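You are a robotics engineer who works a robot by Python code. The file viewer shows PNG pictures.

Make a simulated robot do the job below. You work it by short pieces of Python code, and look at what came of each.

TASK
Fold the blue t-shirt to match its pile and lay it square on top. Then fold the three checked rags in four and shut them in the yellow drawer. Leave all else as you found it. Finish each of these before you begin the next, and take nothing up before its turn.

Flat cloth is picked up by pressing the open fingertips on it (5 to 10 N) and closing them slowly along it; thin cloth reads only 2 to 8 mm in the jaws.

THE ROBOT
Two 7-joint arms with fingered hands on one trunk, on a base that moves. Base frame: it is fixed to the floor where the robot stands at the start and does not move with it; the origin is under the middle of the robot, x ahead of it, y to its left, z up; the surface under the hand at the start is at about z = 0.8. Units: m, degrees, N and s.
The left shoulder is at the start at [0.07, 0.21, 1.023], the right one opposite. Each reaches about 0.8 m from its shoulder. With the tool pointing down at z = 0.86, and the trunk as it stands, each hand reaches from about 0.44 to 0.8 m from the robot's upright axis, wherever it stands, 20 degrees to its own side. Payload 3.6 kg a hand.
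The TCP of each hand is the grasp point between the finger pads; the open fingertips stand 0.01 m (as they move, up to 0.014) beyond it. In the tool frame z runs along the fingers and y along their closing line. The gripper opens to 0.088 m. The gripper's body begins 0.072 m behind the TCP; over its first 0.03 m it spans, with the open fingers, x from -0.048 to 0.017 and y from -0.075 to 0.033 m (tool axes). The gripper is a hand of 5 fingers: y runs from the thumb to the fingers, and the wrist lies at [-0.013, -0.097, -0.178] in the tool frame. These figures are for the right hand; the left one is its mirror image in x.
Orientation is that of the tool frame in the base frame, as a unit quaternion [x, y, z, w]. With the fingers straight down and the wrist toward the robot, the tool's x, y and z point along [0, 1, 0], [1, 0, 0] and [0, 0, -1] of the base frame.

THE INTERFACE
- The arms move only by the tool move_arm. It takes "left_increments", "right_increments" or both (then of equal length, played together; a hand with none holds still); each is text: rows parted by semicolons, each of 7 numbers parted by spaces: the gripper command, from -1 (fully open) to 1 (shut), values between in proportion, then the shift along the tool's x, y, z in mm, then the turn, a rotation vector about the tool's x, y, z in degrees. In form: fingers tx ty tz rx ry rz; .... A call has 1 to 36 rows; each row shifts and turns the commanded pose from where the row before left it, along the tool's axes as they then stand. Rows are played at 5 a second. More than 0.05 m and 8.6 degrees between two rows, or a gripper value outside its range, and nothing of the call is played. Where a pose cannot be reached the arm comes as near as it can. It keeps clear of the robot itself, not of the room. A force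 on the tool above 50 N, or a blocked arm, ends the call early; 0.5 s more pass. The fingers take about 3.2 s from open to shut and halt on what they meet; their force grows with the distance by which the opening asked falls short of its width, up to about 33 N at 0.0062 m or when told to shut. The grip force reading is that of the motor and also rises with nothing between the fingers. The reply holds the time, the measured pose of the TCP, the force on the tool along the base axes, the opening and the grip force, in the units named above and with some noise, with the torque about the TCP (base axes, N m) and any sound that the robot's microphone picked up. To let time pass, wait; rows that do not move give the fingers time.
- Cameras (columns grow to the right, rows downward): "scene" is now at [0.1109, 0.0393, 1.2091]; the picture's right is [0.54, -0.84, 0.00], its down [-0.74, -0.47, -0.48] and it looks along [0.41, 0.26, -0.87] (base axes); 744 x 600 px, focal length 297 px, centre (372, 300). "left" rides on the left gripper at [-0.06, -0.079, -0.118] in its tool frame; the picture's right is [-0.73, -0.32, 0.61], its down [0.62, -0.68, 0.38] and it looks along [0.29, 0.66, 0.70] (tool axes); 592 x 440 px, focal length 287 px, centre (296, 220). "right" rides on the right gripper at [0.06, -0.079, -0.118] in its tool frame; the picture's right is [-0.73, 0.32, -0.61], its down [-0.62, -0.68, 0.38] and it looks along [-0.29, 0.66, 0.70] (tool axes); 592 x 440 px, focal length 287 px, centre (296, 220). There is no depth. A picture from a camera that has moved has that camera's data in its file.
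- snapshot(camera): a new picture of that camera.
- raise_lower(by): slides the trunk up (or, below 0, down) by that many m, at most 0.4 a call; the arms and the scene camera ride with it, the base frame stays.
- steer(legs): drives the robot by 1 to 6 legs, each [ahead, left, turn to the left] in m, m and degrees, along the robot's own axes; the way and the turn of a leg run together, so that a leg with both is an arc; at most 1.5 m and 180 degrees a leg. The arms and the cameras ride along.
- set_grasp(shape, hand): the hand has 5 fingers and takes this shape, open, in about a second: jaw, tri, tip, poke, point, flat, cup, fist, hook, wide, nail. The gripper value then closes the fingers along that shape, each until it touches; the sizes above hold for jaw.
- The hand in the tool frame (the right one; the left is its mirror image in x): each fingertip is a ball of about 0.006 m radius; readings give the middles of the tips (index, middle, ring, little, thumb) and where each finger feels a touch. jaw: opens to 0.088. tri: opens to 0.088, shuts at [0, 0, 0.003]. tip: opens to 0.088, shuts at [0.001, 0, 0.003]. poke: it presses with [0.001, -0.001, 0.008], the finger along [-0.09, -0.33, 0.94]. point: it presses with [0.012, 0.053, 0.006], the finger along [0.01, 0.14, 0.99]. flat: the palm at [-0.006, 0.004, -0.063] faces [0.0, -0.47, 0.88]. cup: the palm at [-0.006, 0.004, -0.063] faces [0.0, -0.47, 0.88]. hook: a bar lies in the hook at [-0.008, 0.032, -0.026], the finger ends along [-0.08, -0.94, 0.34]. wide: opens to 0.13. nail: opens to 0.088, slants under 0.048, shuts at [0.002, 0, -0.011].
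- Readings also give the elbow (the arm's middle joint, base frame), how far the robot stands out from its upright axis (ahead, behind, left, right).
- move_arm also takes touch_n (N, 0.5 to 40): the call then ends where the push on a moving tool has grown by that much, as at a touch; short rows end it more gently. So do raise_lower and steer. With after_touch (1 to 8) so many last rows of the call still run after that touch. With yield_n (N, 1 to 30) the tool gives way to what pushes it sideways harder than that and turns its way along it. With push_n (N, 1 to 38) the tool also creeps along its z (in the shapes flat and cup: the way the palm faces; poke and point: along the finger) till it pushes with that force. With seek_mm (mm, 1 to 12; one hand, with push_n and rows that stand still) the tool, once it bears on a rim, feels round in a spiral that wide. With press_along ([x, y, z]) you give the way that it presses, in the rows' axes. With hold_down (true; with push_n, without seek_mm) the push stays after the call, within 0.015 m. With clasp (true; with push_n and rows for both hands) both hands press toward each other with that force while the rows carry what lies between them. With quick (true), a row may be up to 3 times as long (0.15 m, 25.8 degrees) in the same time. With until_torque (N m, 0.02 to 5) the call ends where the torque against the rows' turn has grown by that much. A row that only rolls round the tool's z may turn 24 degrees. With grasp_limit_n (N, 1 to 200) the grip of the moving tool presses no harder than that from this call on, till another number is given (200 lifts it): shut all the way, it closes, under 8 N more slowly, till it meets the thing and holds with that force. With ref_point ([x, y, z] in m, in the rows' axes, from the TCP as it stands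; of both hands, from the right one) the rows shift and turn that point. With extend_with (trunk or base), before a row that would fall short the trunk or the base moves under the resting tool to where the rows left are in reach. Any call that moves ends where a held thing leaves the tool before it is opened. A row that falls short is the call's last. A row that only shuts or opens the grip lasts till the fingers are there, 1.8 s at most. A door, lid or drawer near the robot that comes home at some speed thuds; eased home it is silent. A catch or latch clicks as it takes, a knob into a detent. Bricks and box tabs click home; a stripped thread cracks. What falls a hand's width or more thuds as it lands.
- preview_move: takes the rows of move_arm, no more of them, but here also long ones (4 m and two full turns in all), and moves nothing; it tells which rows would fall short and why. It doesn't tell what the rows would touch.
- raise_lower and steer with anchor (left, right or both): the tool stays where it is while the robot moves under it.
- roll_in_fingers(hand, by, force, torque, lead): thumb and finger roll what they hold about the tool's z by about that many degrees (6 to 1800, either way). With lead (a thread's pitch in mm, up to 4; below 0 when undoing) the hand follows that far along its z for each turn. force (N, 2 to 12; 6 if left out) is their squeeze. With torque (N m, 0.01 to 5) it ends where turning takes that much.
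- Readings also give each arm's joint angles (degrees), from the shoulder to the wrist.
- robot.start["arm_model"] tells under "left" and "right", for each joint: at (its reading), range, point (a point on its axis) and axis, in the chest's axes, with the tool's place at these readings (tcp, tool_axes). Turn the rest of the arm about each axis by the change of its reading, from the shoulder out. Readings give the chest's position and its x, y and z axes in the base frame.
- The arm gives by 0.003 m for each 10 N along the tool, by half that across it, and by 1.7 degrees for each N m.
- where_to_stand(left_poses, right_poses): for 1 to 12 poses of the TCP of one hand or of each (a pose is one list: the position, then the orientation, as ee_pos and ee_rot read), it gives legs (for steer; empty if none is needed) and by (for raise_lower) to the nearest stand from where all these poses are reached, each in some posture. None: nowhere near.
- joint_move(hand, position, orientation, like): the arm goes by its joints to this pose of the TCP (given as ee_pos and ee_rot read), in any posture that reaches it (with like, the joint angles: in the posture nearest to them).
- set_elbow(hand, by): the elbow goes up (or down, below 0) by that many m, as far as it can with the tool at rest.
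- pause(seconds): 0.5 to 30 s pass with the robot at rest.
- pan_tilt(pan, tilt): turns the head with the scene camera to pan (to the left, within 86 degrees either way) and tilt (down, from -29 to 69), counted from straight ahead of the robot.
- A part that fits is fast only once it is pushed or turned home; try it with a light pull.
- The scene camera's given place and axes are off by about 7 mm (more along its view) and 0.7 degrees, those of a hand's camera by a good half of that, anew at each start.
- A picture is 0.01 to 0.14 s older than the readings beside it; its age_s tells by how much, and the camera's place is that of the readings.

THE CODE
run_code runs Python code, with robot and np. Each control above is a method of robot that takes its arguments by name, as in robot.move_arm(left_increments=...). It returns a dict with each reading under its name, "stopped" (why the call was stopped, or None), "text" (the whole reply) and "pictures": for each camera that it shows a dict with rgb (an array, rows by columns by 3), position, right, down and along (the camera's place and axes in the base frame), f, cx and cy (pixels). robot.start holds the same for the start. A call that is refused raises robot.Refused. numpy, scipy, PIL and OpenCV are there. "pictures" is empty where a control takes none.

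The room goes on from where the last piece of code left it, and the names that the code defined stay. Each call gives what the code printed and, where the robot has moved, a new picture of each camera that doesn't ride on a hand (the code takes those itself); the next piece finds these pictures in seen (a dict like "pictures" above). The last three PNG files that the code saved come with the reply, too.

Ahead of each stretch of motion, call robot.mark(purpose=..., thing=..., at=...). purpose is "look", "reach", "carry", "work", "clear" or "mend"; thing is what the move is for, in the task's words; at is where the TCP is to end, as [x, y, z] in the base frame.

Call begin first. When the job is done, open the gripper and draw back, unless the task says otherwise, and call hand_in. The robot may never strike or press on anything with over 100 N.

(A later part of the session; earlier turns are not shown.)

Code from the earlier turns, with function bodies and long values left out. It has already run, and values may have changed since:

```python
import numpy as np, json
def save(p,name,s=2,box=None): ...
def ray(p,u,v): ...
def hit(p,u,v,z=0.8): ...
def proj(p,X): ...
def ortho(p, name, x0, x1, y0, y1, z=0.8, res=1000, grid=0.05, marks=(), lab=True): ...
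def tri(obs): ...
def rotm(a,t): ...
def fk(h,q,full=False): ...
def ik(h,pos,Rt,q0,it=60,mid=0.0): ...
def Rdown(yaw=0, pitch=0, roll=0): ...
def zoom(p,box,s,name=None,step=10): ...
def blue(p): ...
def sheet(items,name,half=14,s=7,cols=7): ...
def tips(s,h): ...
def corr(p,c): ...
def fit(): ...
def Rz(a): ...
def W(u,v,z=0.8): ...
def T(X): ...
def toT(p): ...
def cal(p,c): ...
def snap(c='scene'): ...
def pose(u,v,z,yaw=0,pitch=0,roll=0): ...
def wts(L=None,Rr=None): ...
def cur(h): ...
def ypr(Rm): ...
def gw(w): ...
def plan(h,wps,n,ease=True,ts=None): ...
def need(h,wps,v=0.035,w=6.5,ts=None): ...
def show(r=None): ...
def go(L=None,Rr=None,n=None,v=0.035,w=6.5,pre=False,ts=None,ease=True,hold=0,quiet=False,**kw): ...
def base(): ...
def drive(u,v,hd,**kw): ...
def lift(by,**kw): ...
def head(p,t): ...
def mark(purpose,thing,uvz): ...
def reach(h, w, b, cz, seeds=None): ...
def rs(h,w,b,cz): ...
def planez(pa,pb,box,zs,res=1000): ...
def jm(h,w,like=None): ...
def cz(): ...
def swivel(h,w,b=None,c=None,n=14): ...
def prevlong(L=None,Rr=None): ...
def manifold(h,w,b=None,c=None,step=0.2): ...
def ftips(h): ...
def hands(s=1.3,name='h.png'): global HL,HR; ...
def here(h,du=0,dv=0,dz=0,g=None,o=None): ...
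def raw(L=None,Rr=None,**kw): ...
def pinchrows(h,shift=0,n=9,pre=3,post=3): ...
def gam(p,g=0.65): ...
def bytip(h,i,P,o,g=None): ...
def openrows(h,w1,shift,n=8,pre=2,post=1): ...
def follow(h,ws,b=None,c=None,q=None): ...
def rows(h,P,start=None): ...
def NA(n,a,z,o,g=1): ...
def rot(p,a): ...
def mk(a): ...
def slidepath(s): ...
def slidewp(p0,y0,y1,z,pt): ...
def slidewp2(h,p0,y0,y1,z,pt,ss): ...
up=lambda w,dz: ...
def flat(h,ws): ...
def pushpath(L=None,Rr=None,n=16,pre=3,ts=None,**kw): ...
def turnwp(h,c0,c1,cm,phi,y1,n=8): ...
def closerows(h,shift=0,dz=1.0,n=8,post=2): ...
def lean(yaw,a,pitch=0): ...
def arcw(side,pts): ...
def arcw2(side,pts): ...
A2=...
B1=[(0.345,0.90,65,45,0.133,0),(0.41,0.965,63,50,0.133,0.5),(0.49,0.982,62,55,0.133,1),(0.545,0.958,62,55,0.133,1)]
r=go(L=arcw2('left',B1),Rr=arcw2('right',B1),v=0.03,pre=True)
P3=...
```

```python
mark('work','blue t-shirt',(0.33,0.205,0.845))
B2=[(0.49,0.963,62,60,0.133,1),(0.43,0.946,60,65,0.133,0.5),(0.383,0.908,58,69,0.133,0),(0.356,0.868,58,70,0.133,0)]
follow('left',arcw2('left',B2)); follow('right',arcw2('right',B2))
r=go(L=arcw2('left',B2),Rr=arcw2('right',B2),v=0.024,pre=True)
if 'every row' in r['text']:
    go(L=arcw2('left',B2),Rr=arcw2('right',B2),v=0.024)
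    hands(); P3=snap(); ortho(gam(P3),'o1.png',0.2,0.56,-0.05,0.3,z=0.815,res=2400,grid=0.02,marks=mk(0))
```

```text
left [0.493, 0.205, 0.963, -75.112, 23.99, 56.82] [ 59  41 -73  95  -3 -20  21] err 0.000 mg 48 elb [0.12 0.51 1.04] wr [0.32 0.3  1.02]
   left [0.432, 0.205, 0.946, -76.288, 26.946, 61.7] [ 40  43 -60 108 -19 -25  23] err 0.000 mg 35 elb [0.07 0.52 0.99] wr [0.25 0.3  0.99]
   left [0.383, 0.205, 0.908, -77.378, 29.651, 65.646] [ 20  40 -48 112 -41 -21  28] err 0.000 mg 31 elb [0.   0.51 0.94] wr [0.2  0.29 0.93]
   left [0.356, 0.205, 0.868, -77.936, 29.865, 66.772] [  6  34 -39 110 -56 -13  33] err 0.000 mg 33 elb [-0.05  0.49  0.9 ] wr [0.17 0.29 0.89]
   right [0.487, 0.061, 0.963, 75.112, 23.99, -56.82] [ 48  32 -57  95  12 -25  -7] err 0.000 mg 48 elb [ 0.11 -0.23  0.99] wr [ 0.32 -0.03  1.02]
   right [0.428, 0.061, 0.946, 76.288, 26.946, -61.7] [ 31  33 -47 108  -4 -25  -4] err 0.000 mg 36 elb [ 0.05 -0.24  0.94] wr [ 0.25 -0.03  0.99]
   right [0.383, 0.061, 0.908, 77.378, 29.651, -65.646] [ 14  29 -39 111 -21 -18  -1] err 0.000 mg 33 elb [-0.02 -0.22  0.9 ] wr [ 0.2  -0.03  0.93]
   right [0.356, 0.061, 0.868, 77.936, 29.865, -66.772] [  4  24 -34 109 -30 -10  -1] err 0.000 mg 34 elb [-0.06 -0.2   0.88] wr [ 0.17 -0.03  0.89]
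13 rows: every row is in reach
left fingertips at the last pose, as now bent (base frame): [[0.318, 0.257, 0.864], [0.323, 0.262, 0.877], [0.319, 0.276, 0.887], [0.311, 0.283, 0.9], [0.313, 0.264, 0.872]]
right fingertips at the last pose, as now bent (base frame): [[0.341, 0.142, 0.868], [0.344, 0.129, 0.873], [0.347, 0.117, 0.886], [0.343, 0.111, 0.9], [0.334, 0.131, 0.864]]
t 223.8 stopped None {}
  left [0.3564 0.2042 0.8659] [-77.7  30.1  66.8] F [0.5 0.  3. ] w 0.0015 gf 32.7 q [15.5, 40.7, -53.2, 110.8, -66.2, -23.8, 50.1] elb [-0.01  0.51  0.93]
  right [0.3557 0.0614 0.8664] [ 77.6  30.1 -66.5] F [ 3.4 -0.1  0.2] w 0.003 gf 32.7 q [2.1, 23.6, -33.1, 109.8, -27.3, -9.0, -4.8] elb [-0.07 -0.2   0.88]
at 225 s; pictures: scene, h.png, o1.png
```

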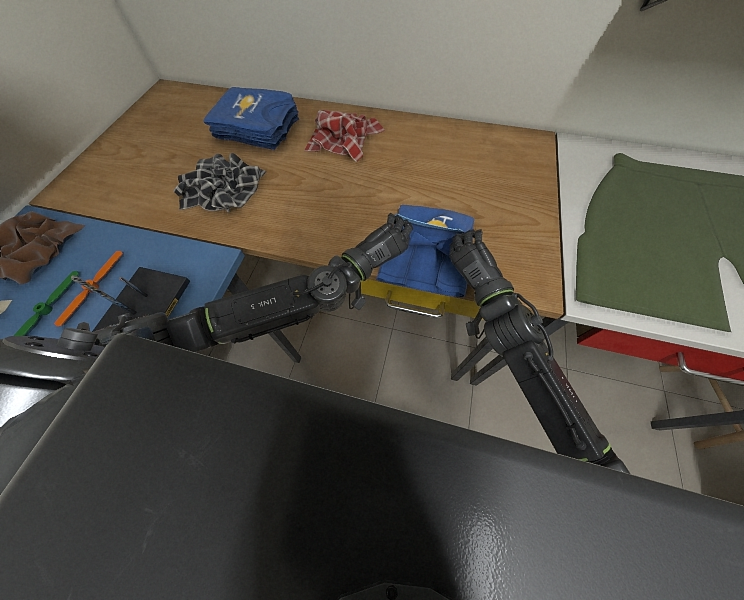

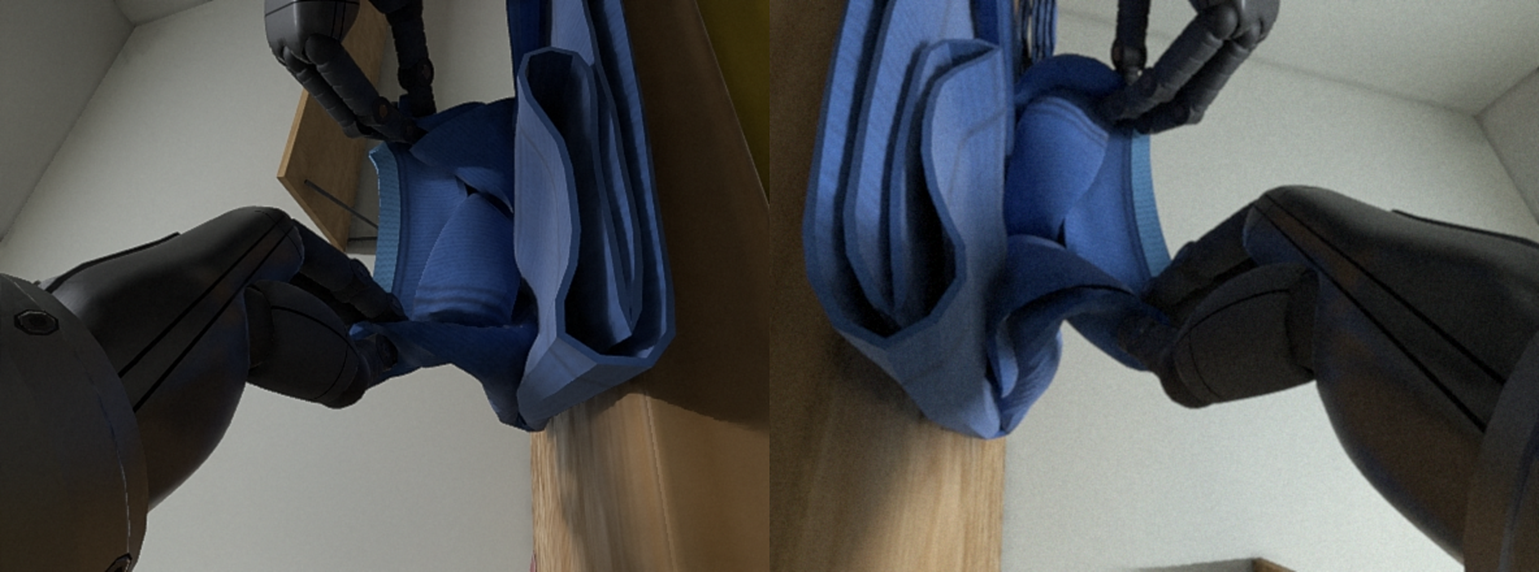

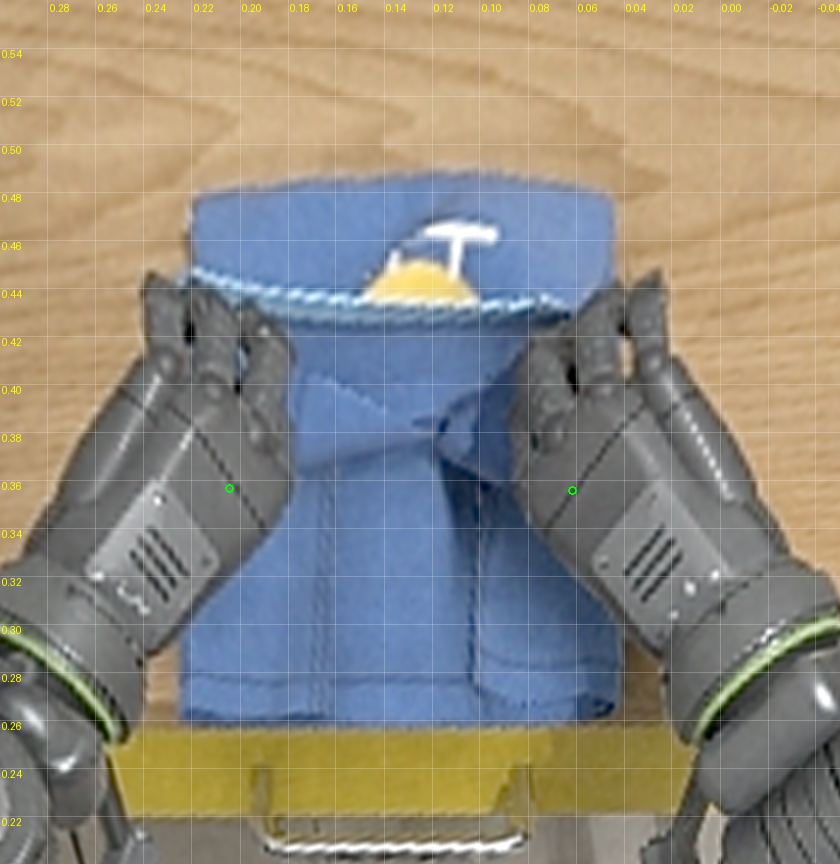

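```python
show()
p=snap('scene')
hands()
ortho(p,'o.png',0.15,0.9,-0.2,0.9,0.81)
from PIL import Image
Image.fromarray(p['rgb']).save('s.png')
```

```text
t 223.8 stopped None {}
  left [0.3564 0.2042 0.8659] [-77.7  30.1  66.8] F [0.5 0.  3. ] w 0.0015 gf 32.7 q [15.5, 40.7, -53.2, 110.8, -66.2, -23.8, 50.1] elb [-0.01  0.51  0.93]
  right [0.3557 0.0614 0.8664] [ 77.6  30.1 -66.5] F [ 3.4 -0.1  0.2] w 0.003 gf 32.7 q [2.1, 23.6, -33.1, 109.8, -27.3, -9.0, -4.8] elb [-0.07 -0.2   0.88]
at 225 s; pictures: h.png, o.png, s.png
```

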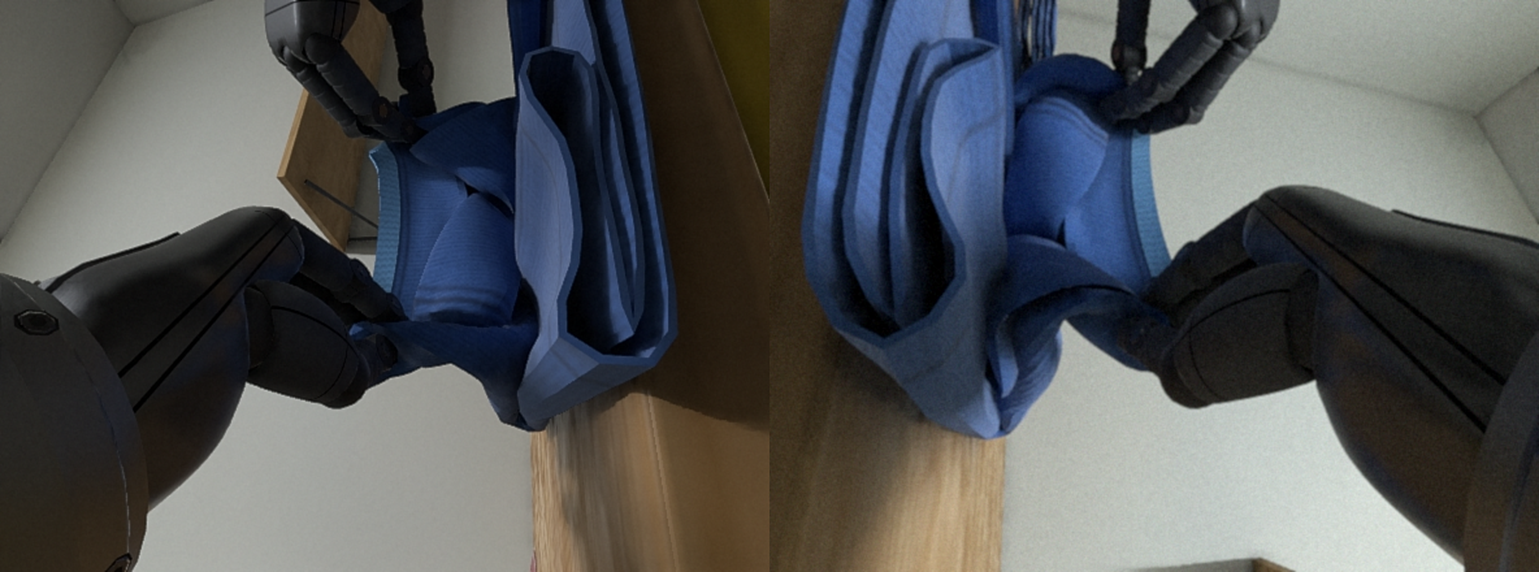

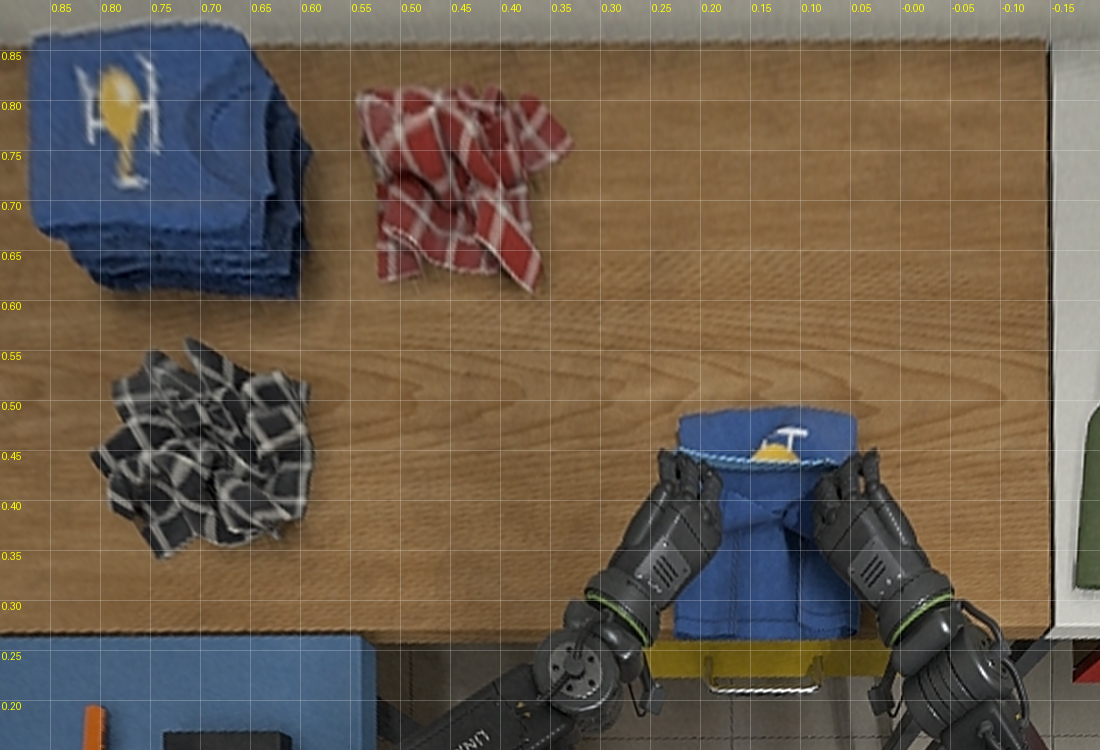

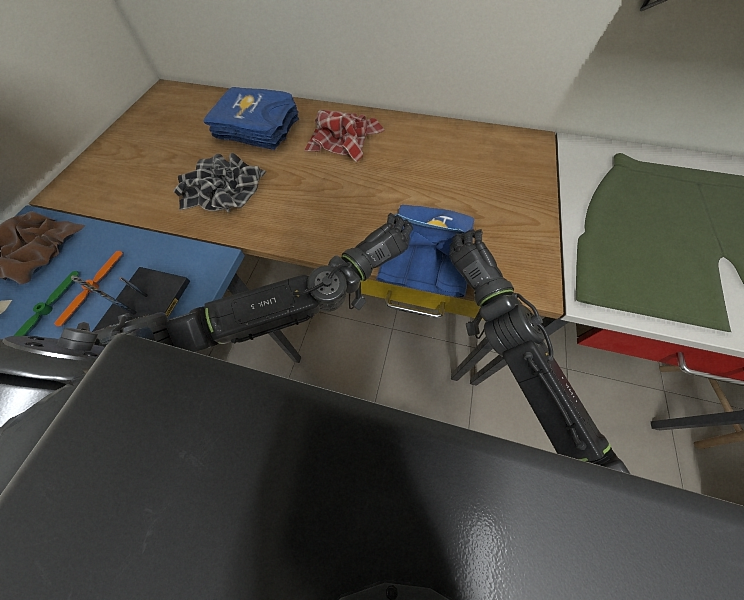

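```python
def bodypts(h,w):
    sg=1 if h=='right' else -1
    Rm=Rdown(*w[3:6]); p=np.array(w[:3])
    pts={'cam':[sg*0.06,-0.079,-0.118],'wrist':[-sg*0.013,-0.097,-0.178]}
    for i,(x,y) in enumerate([(-0.048,-0.075),(-0.048,0.033),(0.017,-0.075),(0.017,0.033)]):
        pts['b%d'%i]=[sg*x,y,-0.085]
    pts['thumb_open']=[0,-0.03,0.001]; pts['index']=[sg*0.005,0.02,0.003]; pts['little']=[-sg*0.036,0.02,-0.012]
    return {k:np.round(p+Rm@np.array(v),3).tolist() for k,v in pts.items()}
for h in ('left','right'):
    print(h,np.round(cur(h)[1],2)); 
    print(np.round(ftips(h),3))
    ws=arcw2(h,[(0.335,0.85,58,70,0.1325,0),(0.32,0.84,58,70,0.1325,0)])
    print(bodypts(h,ws[-1])); follow(h,ws)
zoom(p,(340,180,520,330),5,'s.png')
```

```text
left [[ 0.29  0.18  0.94]
 [ 0.53 -0.85  0.  ]
 [ 0.8   0.5  -0.34]]
[[0.36  0.194 0.863]
 [0.366 0.199 0.877]
 [0.365 0.213 0.887]
 [0.358 0.221 0.9  ]
 [0.355 0.202 0.871]]
{'cam': [0.177, 0.24, 0.793], 'wrist': [0.139, 0.294, 0.863], 'b0': [0.24, 0.294, 0.87], 'b1': [0.26, 0.202, 0.924], 'b2': [0.222, 0.259, 0.818], 'b3': [0.241, 0.168, 0.872], 'thumb_open': [0.316, 0.23, 0.825], 'index': [0.325, 0.185, 0.845], 'little': [0.323, 0.207, 0.883]}
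   left [0.335, 0.205, 0.85, -77.936, 29.865, 66.772] [ 11  40 -51 111 -74 -23  55] err 0.000 mg 33 elb [-0.03  0.51  0.92] wr [0.15 0.29 0.87]
   left [0.32, 0.205, 0.84, -77.936, 29.865, 66.772] [  8  40 -51 111 -79 -24  58] err 0.000 mg 32 elb [-0.05  0.51  0.92] wr [0.14 0.29 0.86]
right [[-0.29  0.19  0.94]
 [ 0.53  0.84 -0.  ]
 [-0.79  0.5  -0.34]]
[[0.361 0.076 0.868]
 [0.361 0.064 0.872]
 [0.362 0.051 0.885]
 [0.357 0.046 0.899]
 [0.352 0.068 0.863]]
{'cam': [0.177, 0.025, 0.793], 'wrist': [0.139, -0.029, 0.863], 'b0': [0.24, -0.029, 0.87], 'b1': [0.26, 0.063, 0.924], 'b2': [0.222, 0.006, 0.818], 'b3': [0.241, 0.097, 0.872], 'thumb_open': [0.316, 0.035, 0.825], 'index': [0.325, 0.08, 0.845], 'little': [0.323, 0.058, 0.883]}
   right [0.335, 0.061, 0.85, 77.936, 29.865, -66.772] [ -2  22 -31 109 -31  -6  -5] err 0.000 mg 34 elb [-0.09 -0.19  0.87] wr [ 0.15 -0.03  0.87]
   right [0.32, 0.061, 0.84, 77.936, 29.865, -66.772] [ -6  21 -30 110 -33  -4  -5] err 0.000 mg 34 elb [-0.11 -0.18  0.87] wr [ 0.14 -0.03  0.86]
at 225 s; pictures: s.png
```

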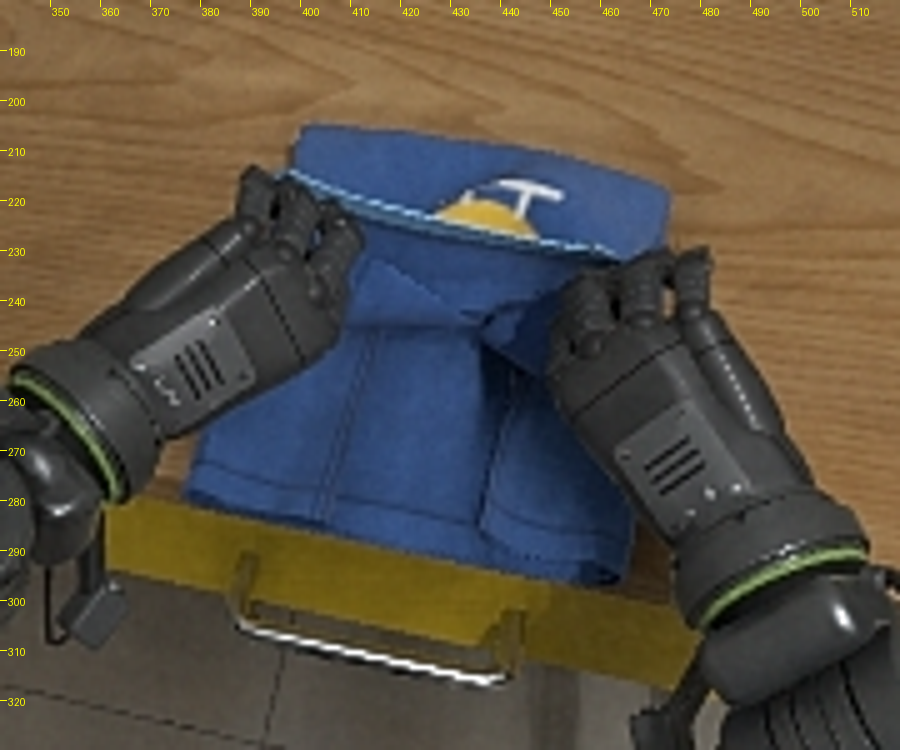

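```python
mark('work','blue t-shirt',(0.335,0.13,0.848))
go(L=arcw2('left',[(0.338,0.848,58,70,0.1325,0)]),Rr=arcw2('right',[(0.338,0.848,58,70,0.1325,0)]),v=0.012)
p=snap('scene'); hands()
ortho(p,'o.png',0.15,0.6,-0.1,0.4,0.82,res=2000)
```

```text
t 225.8 stopped None {}
  left [0.3384 0.205  0.8496] [-78.   29.7  67.1] F [ 0.6 -0.3  2.9] w 0.0015 gf 32.8 q [11.3, 40.5, -52.3, 110.8, -73.6, -23.8, 54.2] elb [-0.03  0.51  0.92]
  right [0.3381 0.0609 0.8483] [ 78.1  29.8 -67.3] F [ 3.   0.1 -0.2] w 0.003 gf 33.1 q [-3.0, 21.3, -30.5, 109.3, -30.4, -4.8, -6.4] elb [-0.09 -0.19  0.87]
at 226 s; pictures: scene, h.png, o.png
```

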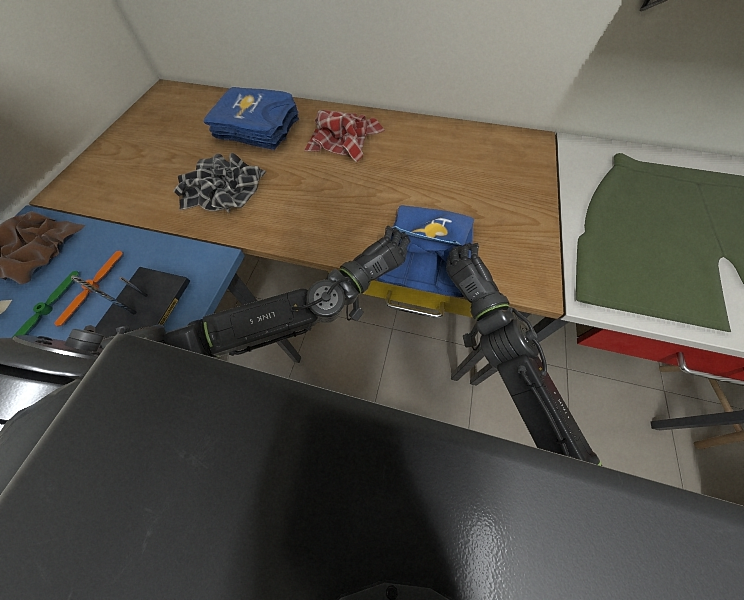

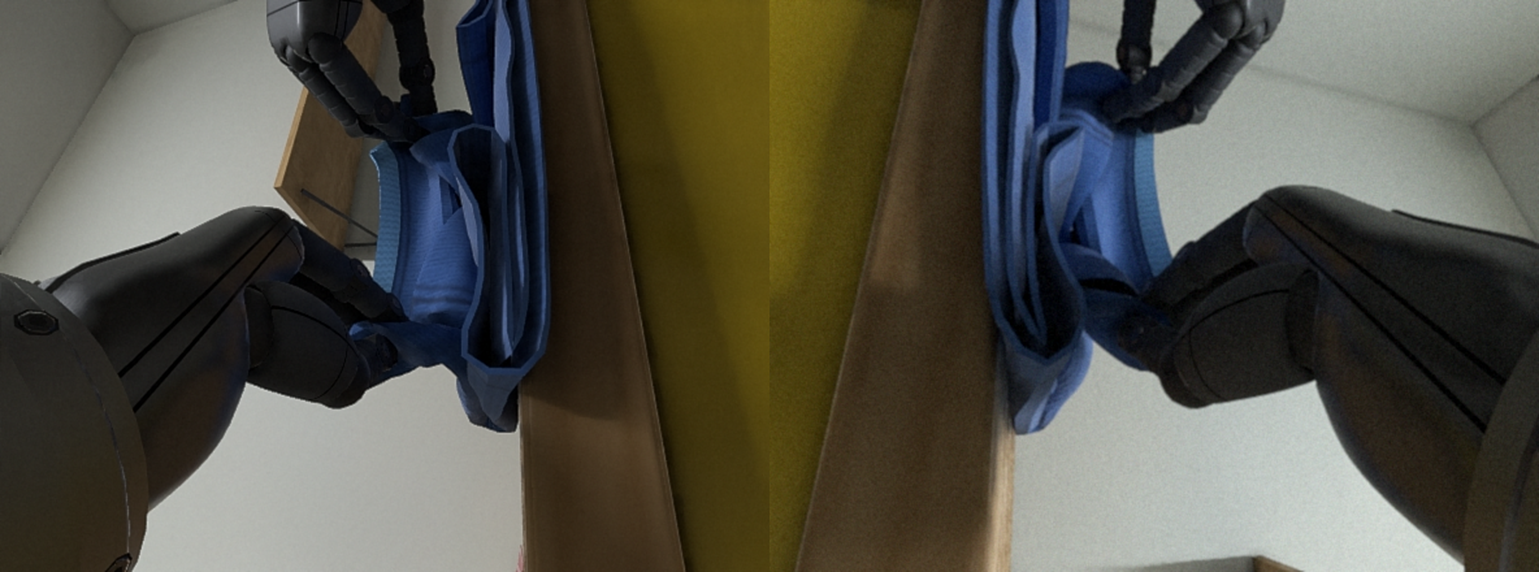

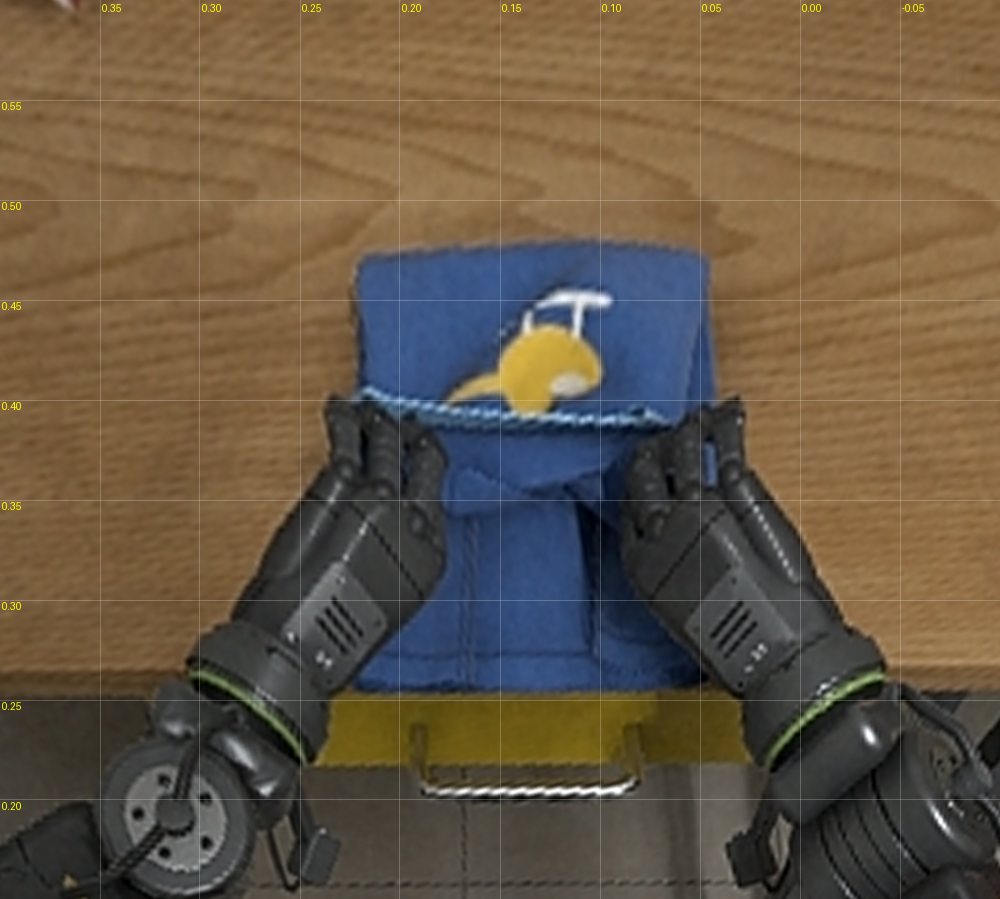

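```python
a=zoom(gam(HL) if isinstance(gam(HL),dict) else HL,(240,50,440,350),3,'a.png',20)
b=zoom(gam(HR) if isinstance(gam(HR),dict) else HR,(140,30,340,350),3,'b.png',20)
zoom(p,(370,190,500,310),7,'s.png')
```

```text
at 226 s; pictures: a.png, b.png, s.png
```

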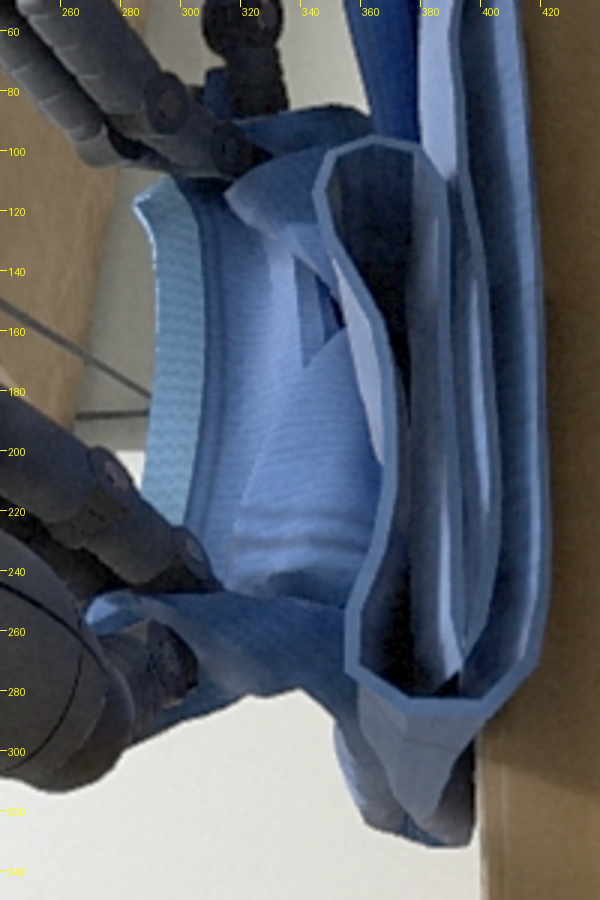

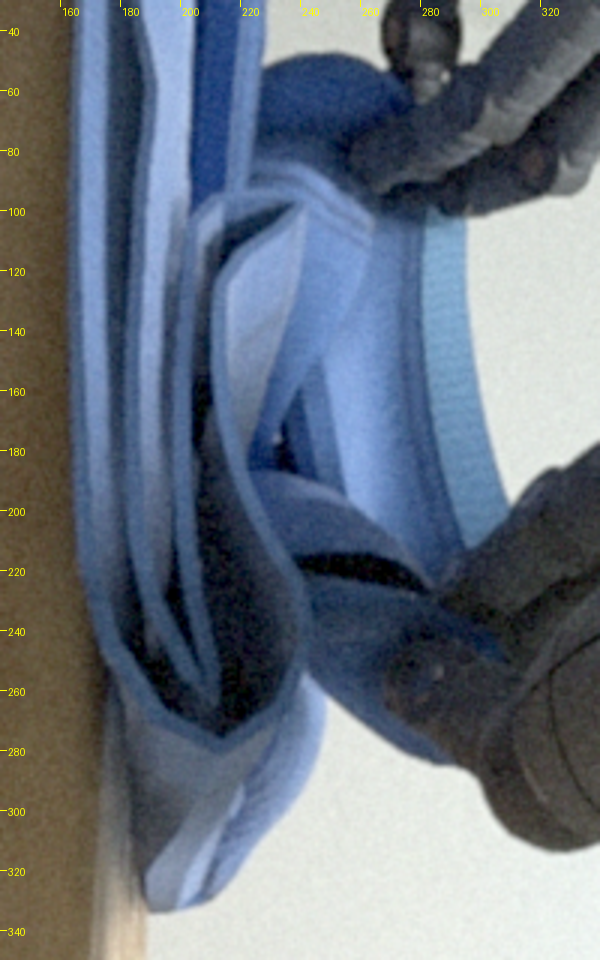

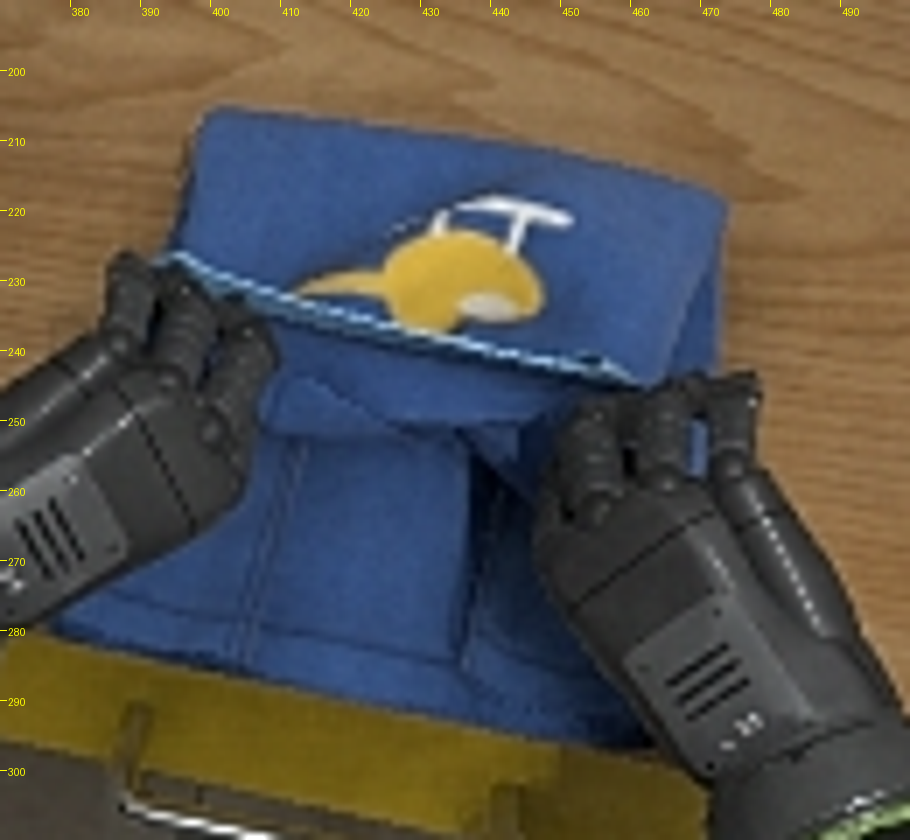

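```python
print(tri([(HL,285,117),(p,456.5,241)]))
# collar mid
for uv in [(292,160),(290,190)]:
    best=None
    for su,sv in [(395,226.5),(402,229.5),(410,232.5),(420,235.5),(430,237.7),(440,239.8),(450,241.5)]:
        X,e=tri([(HL,*uv),(p,su,sv)]); err=np.abs(e).sum()
        if best is None or err<best[0]: best=(err,X)
    print(best)
# fold corners
print('L fold',[np.round(hit(p,400,205.5,z),3) for z in (0.81,0.82,0.83)])
print('R fold',[np.round(hit(p,473.5,218.5,z),3) for z in (0.81,0.82,0.83)])
print(tri([(HL,385,331),(p,400,205.5)]), tri([(HR,200,333),(p,473.5,218.5)]))
print('hem', tri([(HL,419,268),(p,377,280)]), np.round(hit(p,420,289,0.805),3))
print('print',[np.round(hit(p,443,219,z),3) for z in (0.83,0.84)])
```

```text
(array([0.3440206 , 0.08368664, 0.87985974]), [array([-0.4,  1.5]), array([0.3, 0.5])])
(np.float64(4.6), array([0.34943269, 0.11714838, 0.87073537]))
(np.float64(8.9), array([0.3517854 , 0.13905854, 0.86964916]))
L fold [array([0.48 , 0.222, 0.81 ]), array([0.47, 0.22, 0.82]), array([0.46 , 0.219, 0.83 ])]
R fold [array([0.481, 0.045, 0.81 ]), array([0.471, 0.047, 0.82 ]), array([0.461, 0.049, 0.83 ])]
(array([0.47679031, 0.22025175, 0.81336661]), [array([-0.2,  1. ]), array([0.3, 0.1])]) (array([0.48356886, 0.04351243, 0.80779406]), [array([-0.3, -1.2]), array([ 0.5, -0. ])])
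hem (array([0.2681373 , 0.22322334, 0.79657722]), [array([-3.7, 12.2]), array([1.2, 0.8])]) [0.265 0.133 0.805]
print [array([0.443, 0.115, 0.83 ]), array([0.434, 0.116, 0.84 ])]
at 226 s; pictures: none, as the robot has not moved
```

```python
a=ortho(p,'a.png',0.57,0.85,0.55,0.87,0.856,res=2500,grid=0.02)
b=ortho(p,'b.png',0.24,0.52,-0.03,0.29,0.828,res=2500,grid=0.02)
```

```text
at 226 s; pictures: a.png, b.png
```

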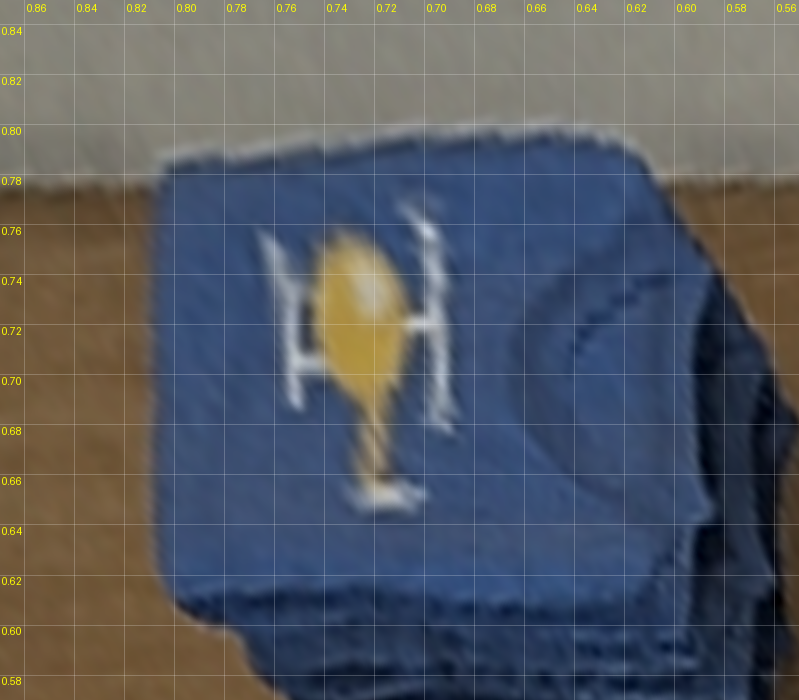

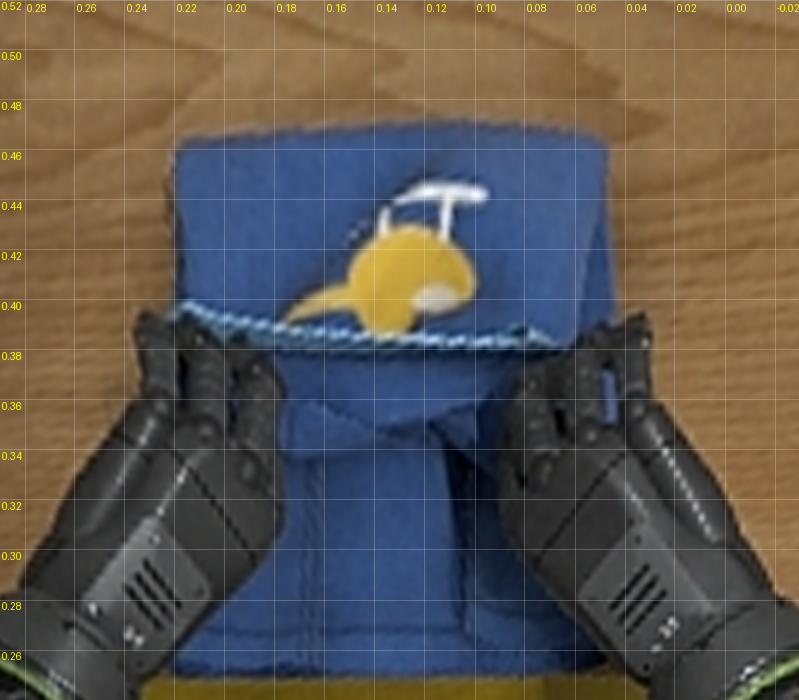

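```python
go(L=arcw2('left',[(0.320,0.841,58,70,0.1325,0)]),Rr=arcw2('right',[(0.322,0.841,57,69,0.1325,0)]),v=0.012)
p=snap('scene'); hands()
ortho(p,'o.png',0.22,0.52,-0.03,0.29,0.825,res=2500,grid=0.02)
```

```text
t 231.0 stopped None {}
  left [0.32   0.204  0.8425] [-78.   29.6  67. ] F [ 0.7 -0.   3. ] w 0.0015 gf 33.0 q [8.3, 41.0, -52.4, 112.3, -76.8, -24.9, 55.5] elb [-0.04  0.52  0.92]
  right [0.3218 0.061  0.8411] [ 76.7  30.5 -65.4] F [3.5 0.7 0.3] w 0.003 gf 33.4 q [-6.4, 20.7, -29.6, 111.0, -30.7, -4.8, -6.5] elb [-0.11 -0.18  0.87]
at 232 s; pictures: scene, h.png, o.png
```

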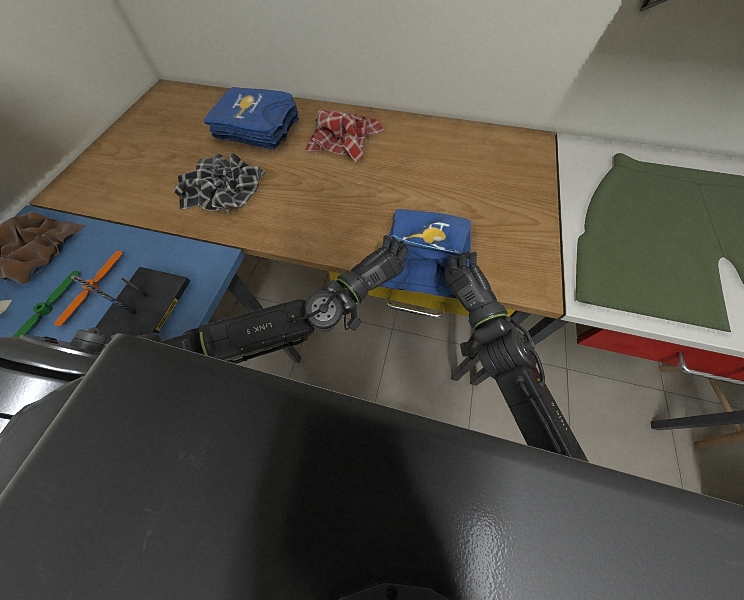

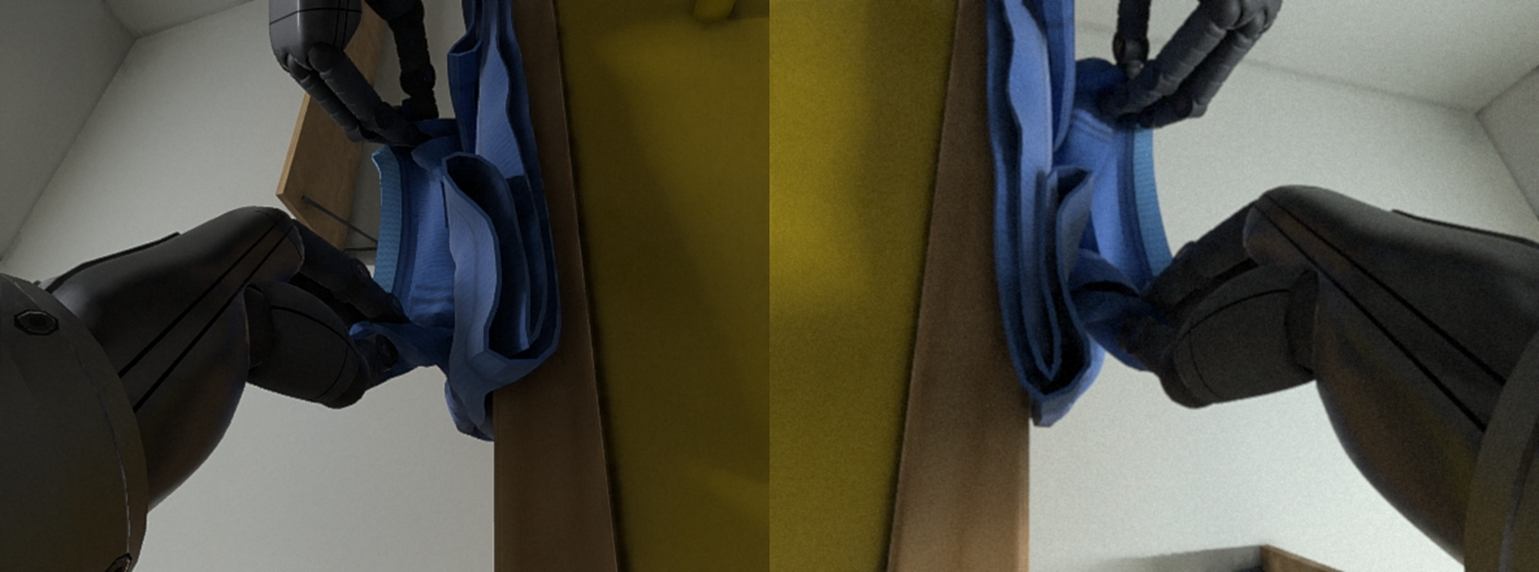

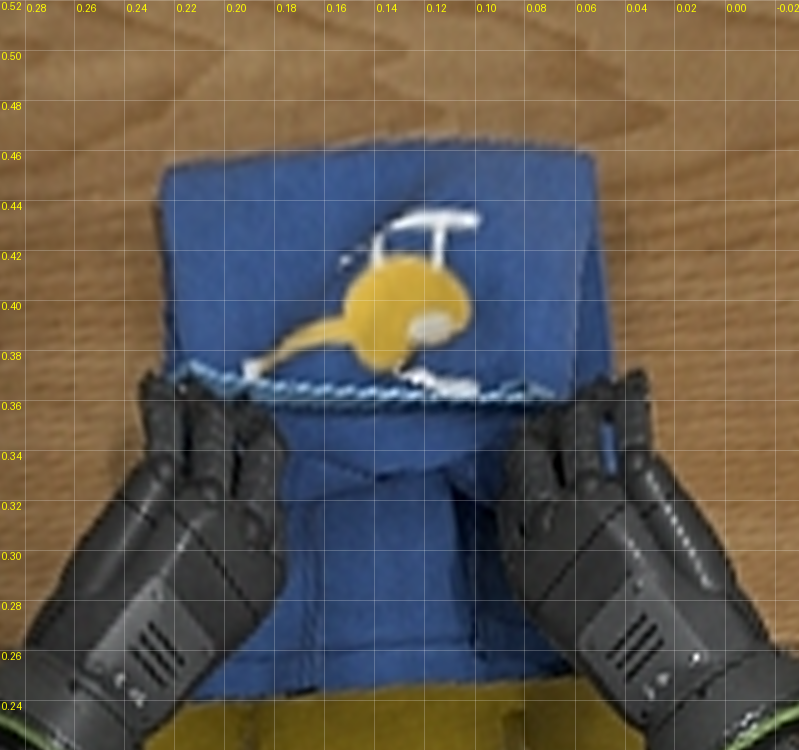

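```python
for yw in (50,58,66):
  for h in ('left','right'):
    ws=arcw2(h,[(0.318,0.842,(58+yw)/2,80,0.1325,0),(0.314,0.842,yw,90,0.1325,0)])
    print(yw,bodypts(h,ws[-1])); follow(h,ws)
```

```text
50 {'cam': [0.196, 0.226, 0.745], 'wrist': [0.136, 0.287, 0.79], 'b0': [0.229, 0.293, 0.831], 'b1': [0.229, 0.21, 0.9], 'b2': [0.229, 0.251, 0.781], 'b3': [0.229, 0.168, 0.85], 'thumb_open': [0.315, 0.227, 0.823], 'index': [0.317, 0.186, 0.851], 'little': [0.302, 0.212, 0.882]}
   left [0.318, 0.205, 0.842, -82.809, 35.37, 77.705] [  14   41  -63  104 -101  -39   80] err 0.000 mg 39 elb [-0.02  0.51  0.93] wr [0.13 0.29 0.83]
   left [0.314, 0.205, 0.842, -90.0, 40.0, 90.0] [  19   39  -72   95 -112  -55   89] err 0.000 mg 26 elb [-0.01  0.5   0.93] wr [0.14 0.29 0.79]
50 {'cam': [0.196, 0.039, 0.745], 'wrist': [0.136, -0.022, 0.79], 'b0': [0.229, -0.028, 0.831], 'b1': [0.229, 0.055, 0.9], 'b2': [0.229, 0.014, 0.781], 'b3': [0.229, 0.097, 0.85], 'thumb_open': [0.315, 0.038, 0.823], 'index': [0.317, 0.079, 0.851], 'little': [0.302, 0.053, 0.882]}
   right [0.318, 0.061, 0.842, 82.809, 35.37, -77.705] [-12   9 -20 103 -31  16 -18] err 0.000 mg 31 elb [-0.14 -0.13  0.86] wr [ 0.13 -0.03  0.83]
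   right [0.314, 0.061, 0.842, 90.0, 40.0, -90.0] [-11   7 -19  94 -16  32 -36] err 0.000 mg 29 elb [-0.13 -0.11  0.86] wr [ 0.14 -0.02  0.79]
58 {'cam': [0.196, 0.24, 0.749], 'wrist': [0.136, 0.294, 0.802], 'b0': [0.229, 0.294, 0.843], 'b1': [0.229, 0.202, 0.9], 'b2': [0.229, 0.259, 0.788], 'b3': [0.229, 0.168, 0.845], 'thumb_open': [0.315, 0.23, 0.826], 'index': [0.317, 0.185, 0.848], 'little': [0.302, 0.207, 0.883]}
   left [0.318, 0.205, 0.842, -83.807, 31.458, 78.254] [  14   42  -62  105 -100  -36   75] err 0.000 mg 38 elb [-0.02  0.52  0.93] wr [0.14 0.29 0.83]
   left [0.314, 0.205, 0.842, -90.0, 32.0, 90.0] [  20   41  -73   98 -110  -50   81] err 0.000 mg 31 elb [-0.    0.51  0.94] wr [0.14 0.29 0.8 ]
58 {'cam': [0.196, 0.025, 0.749], 'wrist': [0.136, -0.029, 0.802], 'b0': [0.229, -0.029, 0.843], 'b1': [0.229, 0.063, 0.9], 'b2': [0.229, 0.006, 0.788], 'b3': [0.229, 0.097, 0.845], 'thumb_open': [0.315, 0.035, 0.826], 'index': [0.317, 0.08, 0.848], 'little': [0.302, 0.058, 0.883]}
   right [0.318, 0.061, 0.842, 83.807, 31.458, -78.254] [-11  11 -21 104 -34  13 -17] err 0.000 mg 34 elb [-0.13 -0.14  0.86] wr [ 0.14 -0.03  0.83]
   right [0.314, 0.061, 0.842, 90.0, 32.0, -90.0] [-11   8 -19  97 -24  28 -34] err 0.000 mg 30 elb [-0.14 -0.12  0.86] wr [ 0.14 -0.03  0.8 ]
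66 {'cam': [0.196, 0.252, 0.755], 'wrist': [0.136, 0.298, 0.814], 'b0': [0.229, 0.293, 0.855], 'b1': [0.229, 0.194, 0.899], 'b2': [0.229, 0.266, 0.796], 'b3': [0.229, 0.167, 0.84], 'thumb_open': [0.315, 0.232, 0.83], 'index': [0.317, 0.184, 0.846], 'little': [0.302, 0.201, 0.883]}
   left [0.318, 0.205, 0.842, -84.725, 27.538, 78.706] [ 14  43 -61 107 -97 -33  70] err 0.000 mg 37 elb [-0.03  0.52  0.93] wr [0.14 0.3  0.84]
   left [0.314, 0.205, 0.842, -90.0, 24.0, 90.0] [  21   43  -72  101 -106  -44   72] err 0.000 mg 36 elb [-0.    0.52  0.94] wr [0.14 0.3  0.81]
66 {'cam': [0.196, 0.013, 0.755], 'wrist': [0.136, -0.033, 0.814], 'b0': [0.229, -0.028, 0.855], 'b1': [0.229, 0.071, 0.899], 'b2': [0.229, -0.001, 0.796], 'b3': [0.229, 0.098, 0.84], 'thumb_open': [0.315, 0.033, 0.83], 'index': [0.317, 0.081, 0.846], 'little': [0.302, 0.064, 0.883]}
   right [0.318, 0.061, 0.842, 84.725, 27.538, -78.706] [-10  14 -23 106 -36  10 -16] err 0.000 mg 36 elb [-0.13 -0.15  0.86] wr [ 0.14 -0.03  0.84]
   right [0.314, 0.061, 0.842, 90.0, 24.0, -90.0] [-11  10 -20 100 -32  22 -32] err 0.000 mg 33 elb [-0.13 -0.13  0.86] wr [ 0.14 -0.03  0.81]
at 232 s; pictures: none, as the robot has not moved
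```

```python
go(L=arcw2('left',[(0.319,0.841,58,88,0.1325,0)]),Rr=arcw2('right',[(0.319,0.841,60,88,0.1325,0)]),v=0.012,w=4.5)
p=snap('scene'); hands()
ortho(p,'o.png',0.22,0.52,-0.03,0.29,0.825,res=2500,grid=0.02)
```

```text
t 233.3 stopped None {}
  left [0.3182 0.2043 0.8421] [-88.7  32.3  87.2] F [0.2 0.4 3.6] w 0.0012 gf 33.0 q [11.9, 39.2, -60.9, 100.3, -115.0, -40.9, 83.5] elb [-0.03  0.51  0.92]
  right [0.319  0.06   0.8403] [ 88.8  30.1 -87.5] F [ 3.3  0.4 -0.8] w 0.003 gf 32.7 q [-12.6, 4.9, -15.1, 99.4, -39.4, 26.4, -21.3] elb [-0.14 -0.11  0.86]
at 233 s; pictures: scene, h.png, o.png
```

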